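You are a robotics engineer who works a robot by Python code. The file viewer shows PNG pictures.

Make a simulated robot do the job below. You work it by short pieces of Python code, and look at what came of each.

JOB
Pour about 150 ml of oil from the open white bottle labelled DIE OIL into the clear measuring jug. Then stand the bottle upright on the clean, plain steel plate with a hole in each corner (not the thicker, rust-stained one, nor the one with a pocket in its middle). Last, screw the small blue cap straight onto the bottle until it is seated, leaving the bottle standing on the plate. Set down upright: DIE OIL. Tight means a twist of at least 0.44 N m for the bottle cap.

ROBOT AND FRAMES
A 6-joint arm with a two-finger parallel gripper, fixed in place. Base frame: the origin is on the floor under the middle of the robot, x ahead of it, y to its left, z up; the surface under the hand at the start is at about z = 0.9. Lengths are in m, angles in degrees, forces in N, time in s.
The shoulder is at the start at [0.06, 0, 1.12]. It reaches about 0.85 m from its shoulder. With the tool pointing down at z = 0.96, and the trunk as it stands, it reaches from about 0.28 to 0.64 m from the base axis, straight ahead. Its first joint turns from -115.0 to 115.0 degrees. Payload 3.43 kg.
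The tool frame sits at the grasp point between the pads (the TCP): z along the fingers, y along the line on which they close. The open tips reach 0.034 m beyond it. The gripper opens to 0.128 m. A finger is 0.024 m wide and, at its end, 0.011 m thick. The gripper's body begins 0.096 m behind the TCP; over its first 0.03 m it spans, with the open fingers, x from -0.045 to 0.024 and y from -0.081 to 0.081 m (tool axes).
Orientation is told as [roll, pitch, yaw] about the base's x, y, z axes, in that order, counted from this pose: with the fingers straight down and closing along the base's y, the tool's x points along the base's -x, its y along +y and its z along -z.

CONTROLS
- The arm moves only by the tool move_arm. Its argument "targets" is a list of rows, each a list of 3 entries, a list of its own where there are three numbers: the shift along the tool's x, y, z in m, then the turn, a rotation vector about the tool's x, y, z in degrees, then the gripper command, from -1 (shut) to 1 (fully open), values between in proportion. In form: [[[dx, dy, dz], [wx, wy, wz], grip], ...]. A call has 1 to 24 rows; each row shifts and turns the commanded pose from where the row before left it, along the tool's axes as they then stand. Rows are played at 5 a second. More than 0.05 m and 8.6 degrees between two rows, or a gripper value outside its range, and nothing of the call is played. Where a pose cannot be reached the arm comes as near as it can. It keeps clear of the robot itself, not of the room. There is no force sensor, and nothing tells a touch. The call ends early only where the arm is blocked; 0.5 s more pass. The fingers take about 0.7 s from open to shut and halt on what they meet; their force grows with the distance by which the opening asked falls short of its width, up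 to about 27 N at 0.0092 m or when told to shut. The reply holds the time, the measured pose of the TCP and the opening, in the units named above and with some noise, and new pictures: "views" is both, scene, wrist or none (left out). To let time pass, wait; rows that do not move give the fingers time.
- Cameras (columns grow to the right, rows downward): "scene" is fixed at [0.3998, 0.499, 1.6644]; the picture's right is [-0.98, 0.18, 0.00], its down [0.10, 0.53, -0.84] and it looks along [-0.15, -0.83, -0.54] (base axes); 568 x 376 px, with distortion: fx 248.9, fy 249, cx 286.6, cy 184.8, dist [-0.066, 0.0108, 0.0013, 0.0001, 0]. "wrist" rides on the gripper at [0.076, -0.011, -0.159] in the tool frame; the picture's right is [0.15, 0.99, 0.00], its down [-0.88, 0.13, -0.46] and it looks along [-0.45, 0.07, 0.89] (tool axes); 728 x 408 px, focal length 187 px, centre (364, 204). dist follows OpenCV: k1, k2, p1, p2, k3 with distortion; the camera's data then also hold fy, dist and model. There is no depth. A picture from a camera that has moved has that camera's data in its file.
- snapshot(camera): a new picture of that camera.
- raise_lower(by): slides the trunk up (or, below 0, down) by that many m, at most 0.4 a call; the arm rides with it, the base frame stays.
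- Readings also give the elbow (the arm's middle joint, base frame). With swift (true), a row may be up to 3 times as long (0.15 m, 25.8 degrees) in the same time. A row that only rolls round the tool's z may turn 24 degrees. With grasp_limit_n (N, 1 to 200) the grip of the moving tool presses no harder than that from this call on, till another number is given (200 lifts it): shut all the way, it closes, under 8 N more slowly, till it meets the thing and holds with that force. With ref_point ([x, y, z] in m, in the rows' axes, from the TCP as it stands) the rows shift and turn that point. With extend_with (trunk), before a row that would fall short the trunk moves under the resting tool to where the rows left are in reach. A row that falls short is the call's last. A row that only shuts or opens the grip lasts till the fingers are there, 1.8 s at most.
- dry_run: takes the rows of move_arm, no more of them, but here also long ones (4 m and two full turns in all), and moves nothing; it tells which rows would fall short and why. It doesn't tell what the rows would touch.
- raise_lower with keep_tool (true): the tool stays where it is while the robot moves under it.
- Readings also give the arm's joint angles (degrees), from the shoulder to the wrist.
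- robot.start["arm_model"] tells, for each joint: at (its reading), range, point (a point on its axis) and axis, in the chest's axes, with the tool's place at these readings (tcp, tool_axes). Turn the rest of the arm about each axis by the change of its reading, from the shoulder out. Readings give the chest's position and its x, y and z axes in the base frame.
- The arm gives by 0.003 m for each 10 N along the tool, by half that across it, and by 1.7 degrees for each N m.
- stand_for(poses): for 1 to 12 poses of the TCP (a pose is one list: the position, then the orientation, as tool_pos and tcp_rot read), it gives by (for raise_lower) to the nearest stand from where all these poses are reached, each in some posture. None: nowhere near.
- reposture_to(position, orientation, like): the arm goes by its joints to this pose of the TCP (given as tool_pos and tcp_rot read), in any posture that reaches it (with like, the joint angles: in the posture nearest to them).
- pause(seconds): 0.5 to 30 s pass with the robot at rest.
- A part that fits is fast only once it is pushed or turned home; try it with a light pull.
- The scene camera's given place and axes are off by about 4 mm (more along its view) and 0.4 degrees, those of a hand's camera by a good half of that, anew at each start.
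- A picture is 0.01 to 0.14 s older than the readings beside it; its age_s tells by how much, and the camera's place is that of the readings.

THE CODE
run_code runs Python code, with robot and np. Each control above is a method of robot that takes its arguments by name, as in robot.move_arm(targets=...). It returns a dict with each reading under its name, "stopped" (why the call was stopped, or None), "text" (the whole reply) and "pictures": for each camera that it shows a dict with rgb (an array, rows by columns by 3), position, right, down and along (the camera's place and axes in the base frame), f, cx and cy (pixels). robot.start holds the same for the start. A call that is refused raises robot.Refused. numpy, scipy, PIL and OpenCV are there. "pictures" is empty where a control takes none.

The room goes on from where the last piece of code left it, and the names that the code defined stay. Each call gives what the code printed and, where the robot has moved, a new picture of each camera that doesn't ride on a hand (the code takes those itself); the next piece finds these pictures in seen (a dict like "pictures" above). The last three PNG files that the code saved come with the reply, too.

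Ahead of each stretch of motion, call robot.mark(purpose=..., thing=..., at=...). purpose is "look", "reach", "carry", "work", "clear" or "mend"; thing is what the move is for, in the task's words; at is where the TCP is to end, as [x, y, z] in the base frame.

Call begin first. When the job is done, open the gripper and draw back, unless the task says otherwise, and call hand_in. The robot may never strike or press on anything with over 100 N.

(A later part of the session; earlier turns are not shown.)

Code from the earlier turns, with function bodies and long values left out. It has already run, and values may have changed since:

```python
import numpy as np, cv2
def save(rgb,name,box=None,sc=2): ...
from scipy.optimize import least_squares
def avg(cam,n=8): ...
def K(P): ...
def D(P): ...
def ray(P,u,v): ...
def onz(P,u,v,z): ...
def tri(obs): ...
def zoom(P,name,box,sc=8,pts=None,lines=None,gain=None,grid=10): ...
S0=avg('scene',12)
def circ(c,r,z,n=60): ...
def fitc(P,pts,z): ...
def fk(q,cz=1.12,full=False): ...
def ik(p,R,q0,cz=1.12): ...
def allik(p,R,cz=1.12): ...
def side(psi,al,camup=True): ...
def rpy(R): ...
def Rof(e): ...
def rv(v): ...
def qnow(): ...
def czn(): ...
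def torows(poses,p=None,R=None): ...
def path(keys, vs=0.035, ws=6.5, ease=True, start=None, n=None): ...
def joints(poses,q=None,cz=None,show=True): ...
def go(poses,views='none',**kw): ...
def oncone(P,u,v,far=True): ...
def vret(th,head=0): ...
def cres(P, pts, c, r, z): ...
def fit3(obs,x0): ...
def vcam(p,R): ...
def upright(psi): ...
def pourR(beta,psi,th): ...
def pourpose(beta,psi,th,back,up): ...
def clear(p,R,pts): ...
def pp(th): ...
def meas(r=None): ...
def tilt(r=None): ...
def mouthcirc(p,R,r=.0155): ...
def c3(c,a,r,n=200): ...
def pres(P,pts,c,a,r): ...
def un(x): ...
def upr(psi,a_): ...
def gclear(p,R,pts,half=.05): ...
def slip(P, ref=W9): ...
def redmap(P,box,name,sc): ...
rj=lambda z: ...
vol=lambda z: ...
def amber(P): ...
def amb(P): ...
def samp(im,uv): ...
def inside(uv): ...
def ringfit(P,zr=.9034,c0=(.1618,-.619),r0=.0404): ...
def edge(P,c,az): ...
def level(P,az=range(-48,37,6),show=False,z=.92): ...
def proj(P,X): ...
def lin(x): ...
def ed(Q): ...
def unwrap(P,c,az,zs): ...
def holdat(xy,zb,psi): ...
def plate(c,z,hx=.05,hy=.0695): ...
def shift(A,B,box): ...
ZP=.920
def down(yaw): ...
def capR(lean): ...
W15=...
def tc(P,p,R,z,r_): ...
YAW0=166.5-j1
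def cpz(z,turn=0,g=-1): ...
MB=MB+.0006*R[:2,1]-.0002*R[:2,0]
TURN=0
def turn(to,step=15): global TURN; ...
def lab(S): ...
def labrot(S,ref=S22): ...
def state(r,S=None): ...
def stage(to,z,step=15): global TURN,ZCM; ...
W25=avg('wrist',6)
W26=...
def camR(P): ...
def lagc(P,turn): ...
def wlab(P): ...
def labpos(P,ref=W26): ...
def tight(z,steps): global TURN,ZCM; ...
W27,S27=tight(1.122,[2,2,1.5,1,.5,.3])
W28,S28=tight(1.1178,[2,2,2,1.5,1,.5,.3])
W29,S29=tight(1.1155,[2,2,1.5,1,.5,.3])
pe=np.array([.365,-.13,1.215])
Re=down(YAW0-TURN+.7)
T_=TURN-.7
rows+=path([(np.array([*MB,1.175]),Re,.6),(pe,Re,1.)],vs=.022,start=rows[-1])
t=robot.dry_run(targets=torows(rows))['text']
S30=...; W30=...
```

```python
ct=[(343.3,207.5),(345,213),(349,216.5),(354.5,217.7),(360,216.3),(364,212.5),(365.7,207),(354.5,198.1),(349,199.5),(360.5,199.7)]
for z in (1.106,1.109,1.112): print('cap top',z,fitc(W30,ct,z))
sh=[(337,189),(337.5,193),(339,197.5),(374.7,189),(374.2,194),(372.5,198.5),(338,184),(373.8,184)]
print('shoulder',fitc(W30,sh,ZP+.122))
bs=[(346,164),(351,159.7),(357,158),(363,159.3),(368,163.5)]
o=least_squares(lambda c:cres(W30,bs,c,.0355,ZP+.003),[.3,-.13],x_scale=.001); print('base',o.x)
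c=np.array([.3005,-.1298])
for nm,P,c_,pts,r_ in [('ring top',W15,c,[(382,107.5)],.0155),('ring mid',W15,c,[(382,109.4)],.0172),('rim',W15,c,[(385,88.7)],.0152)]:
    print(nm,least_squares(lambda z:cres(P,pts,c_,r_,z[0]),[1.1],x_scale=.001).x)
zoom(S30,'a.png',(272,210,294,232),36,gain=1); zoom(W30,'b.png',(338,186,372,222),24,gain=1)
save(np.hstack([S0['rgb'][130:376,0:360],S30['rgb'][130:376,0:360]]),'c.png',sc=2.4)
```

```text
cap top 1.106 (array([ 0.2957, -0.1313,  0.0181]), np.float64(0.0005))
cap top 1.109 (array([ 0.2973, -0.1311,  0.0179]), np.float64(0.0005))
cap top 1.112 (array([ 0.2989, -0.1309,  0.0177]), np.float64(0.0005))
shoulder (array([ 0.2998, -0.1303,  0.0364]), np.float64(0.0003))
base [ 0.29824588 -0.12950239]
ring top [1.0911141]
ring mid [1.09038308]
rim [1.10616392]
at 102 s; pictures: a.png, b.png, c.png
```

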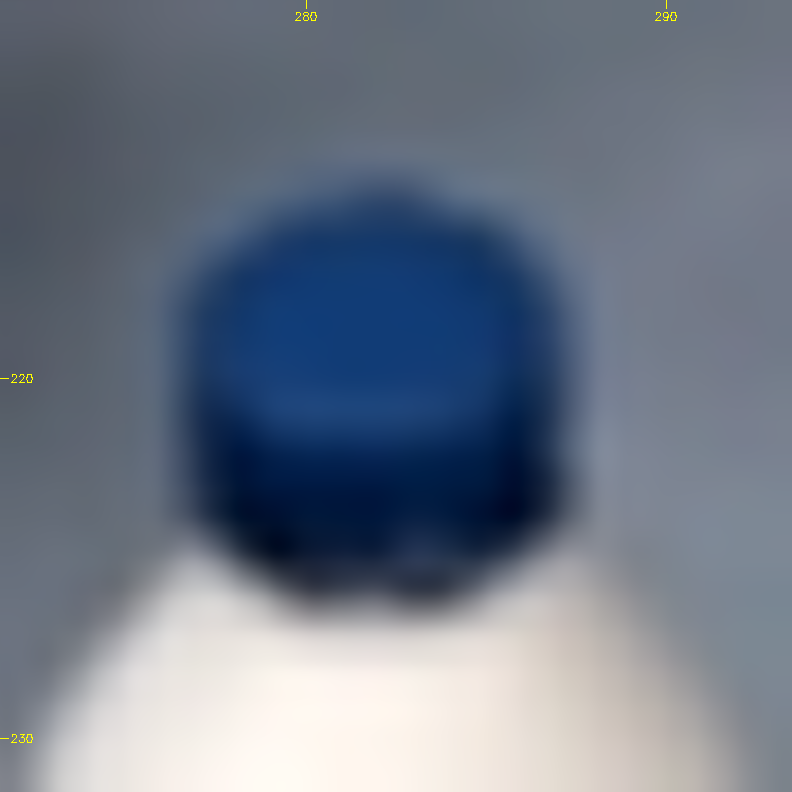

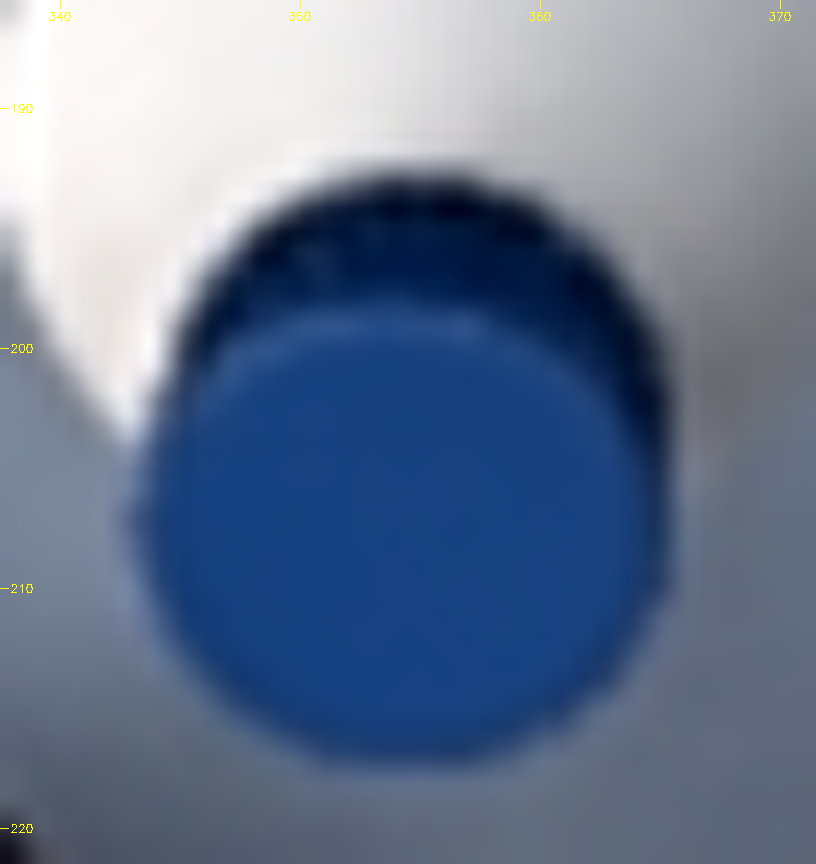

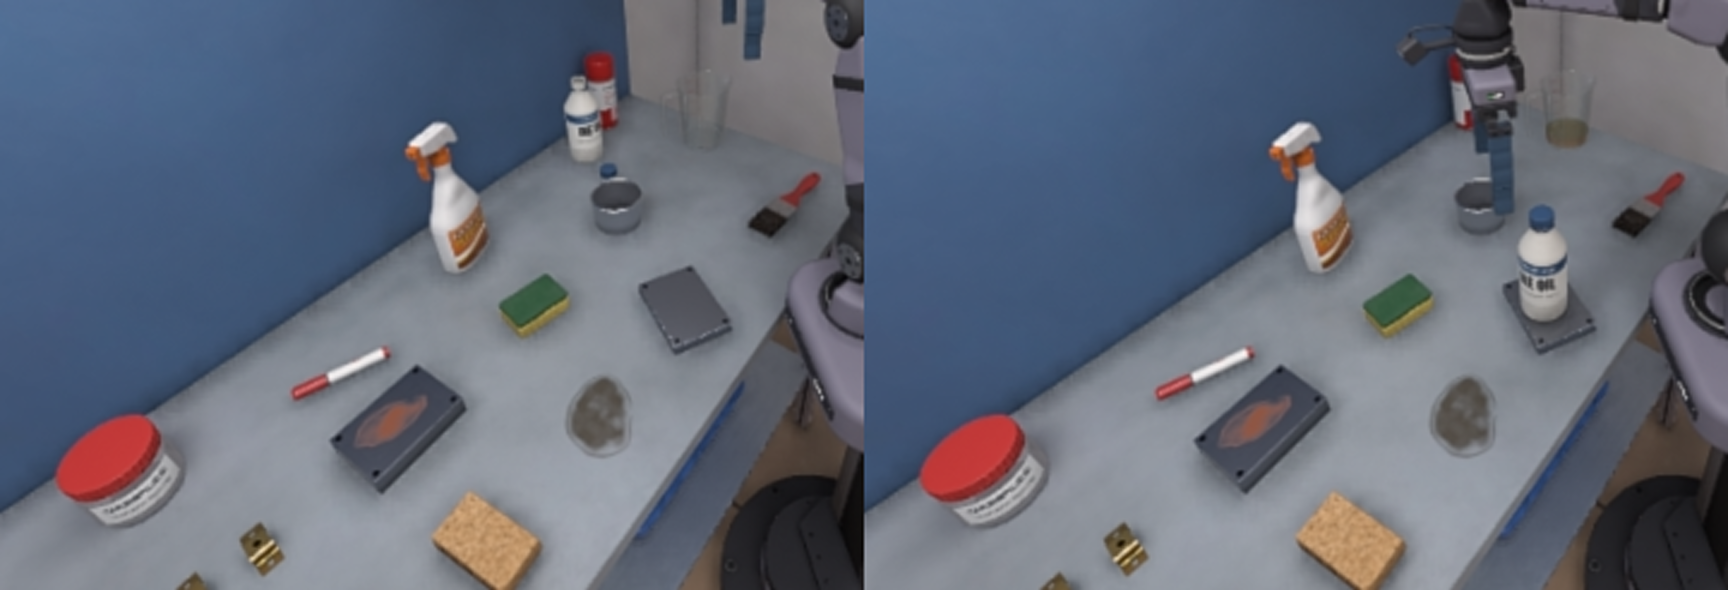

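Request:
hand_in()

```text
Handed in.
```

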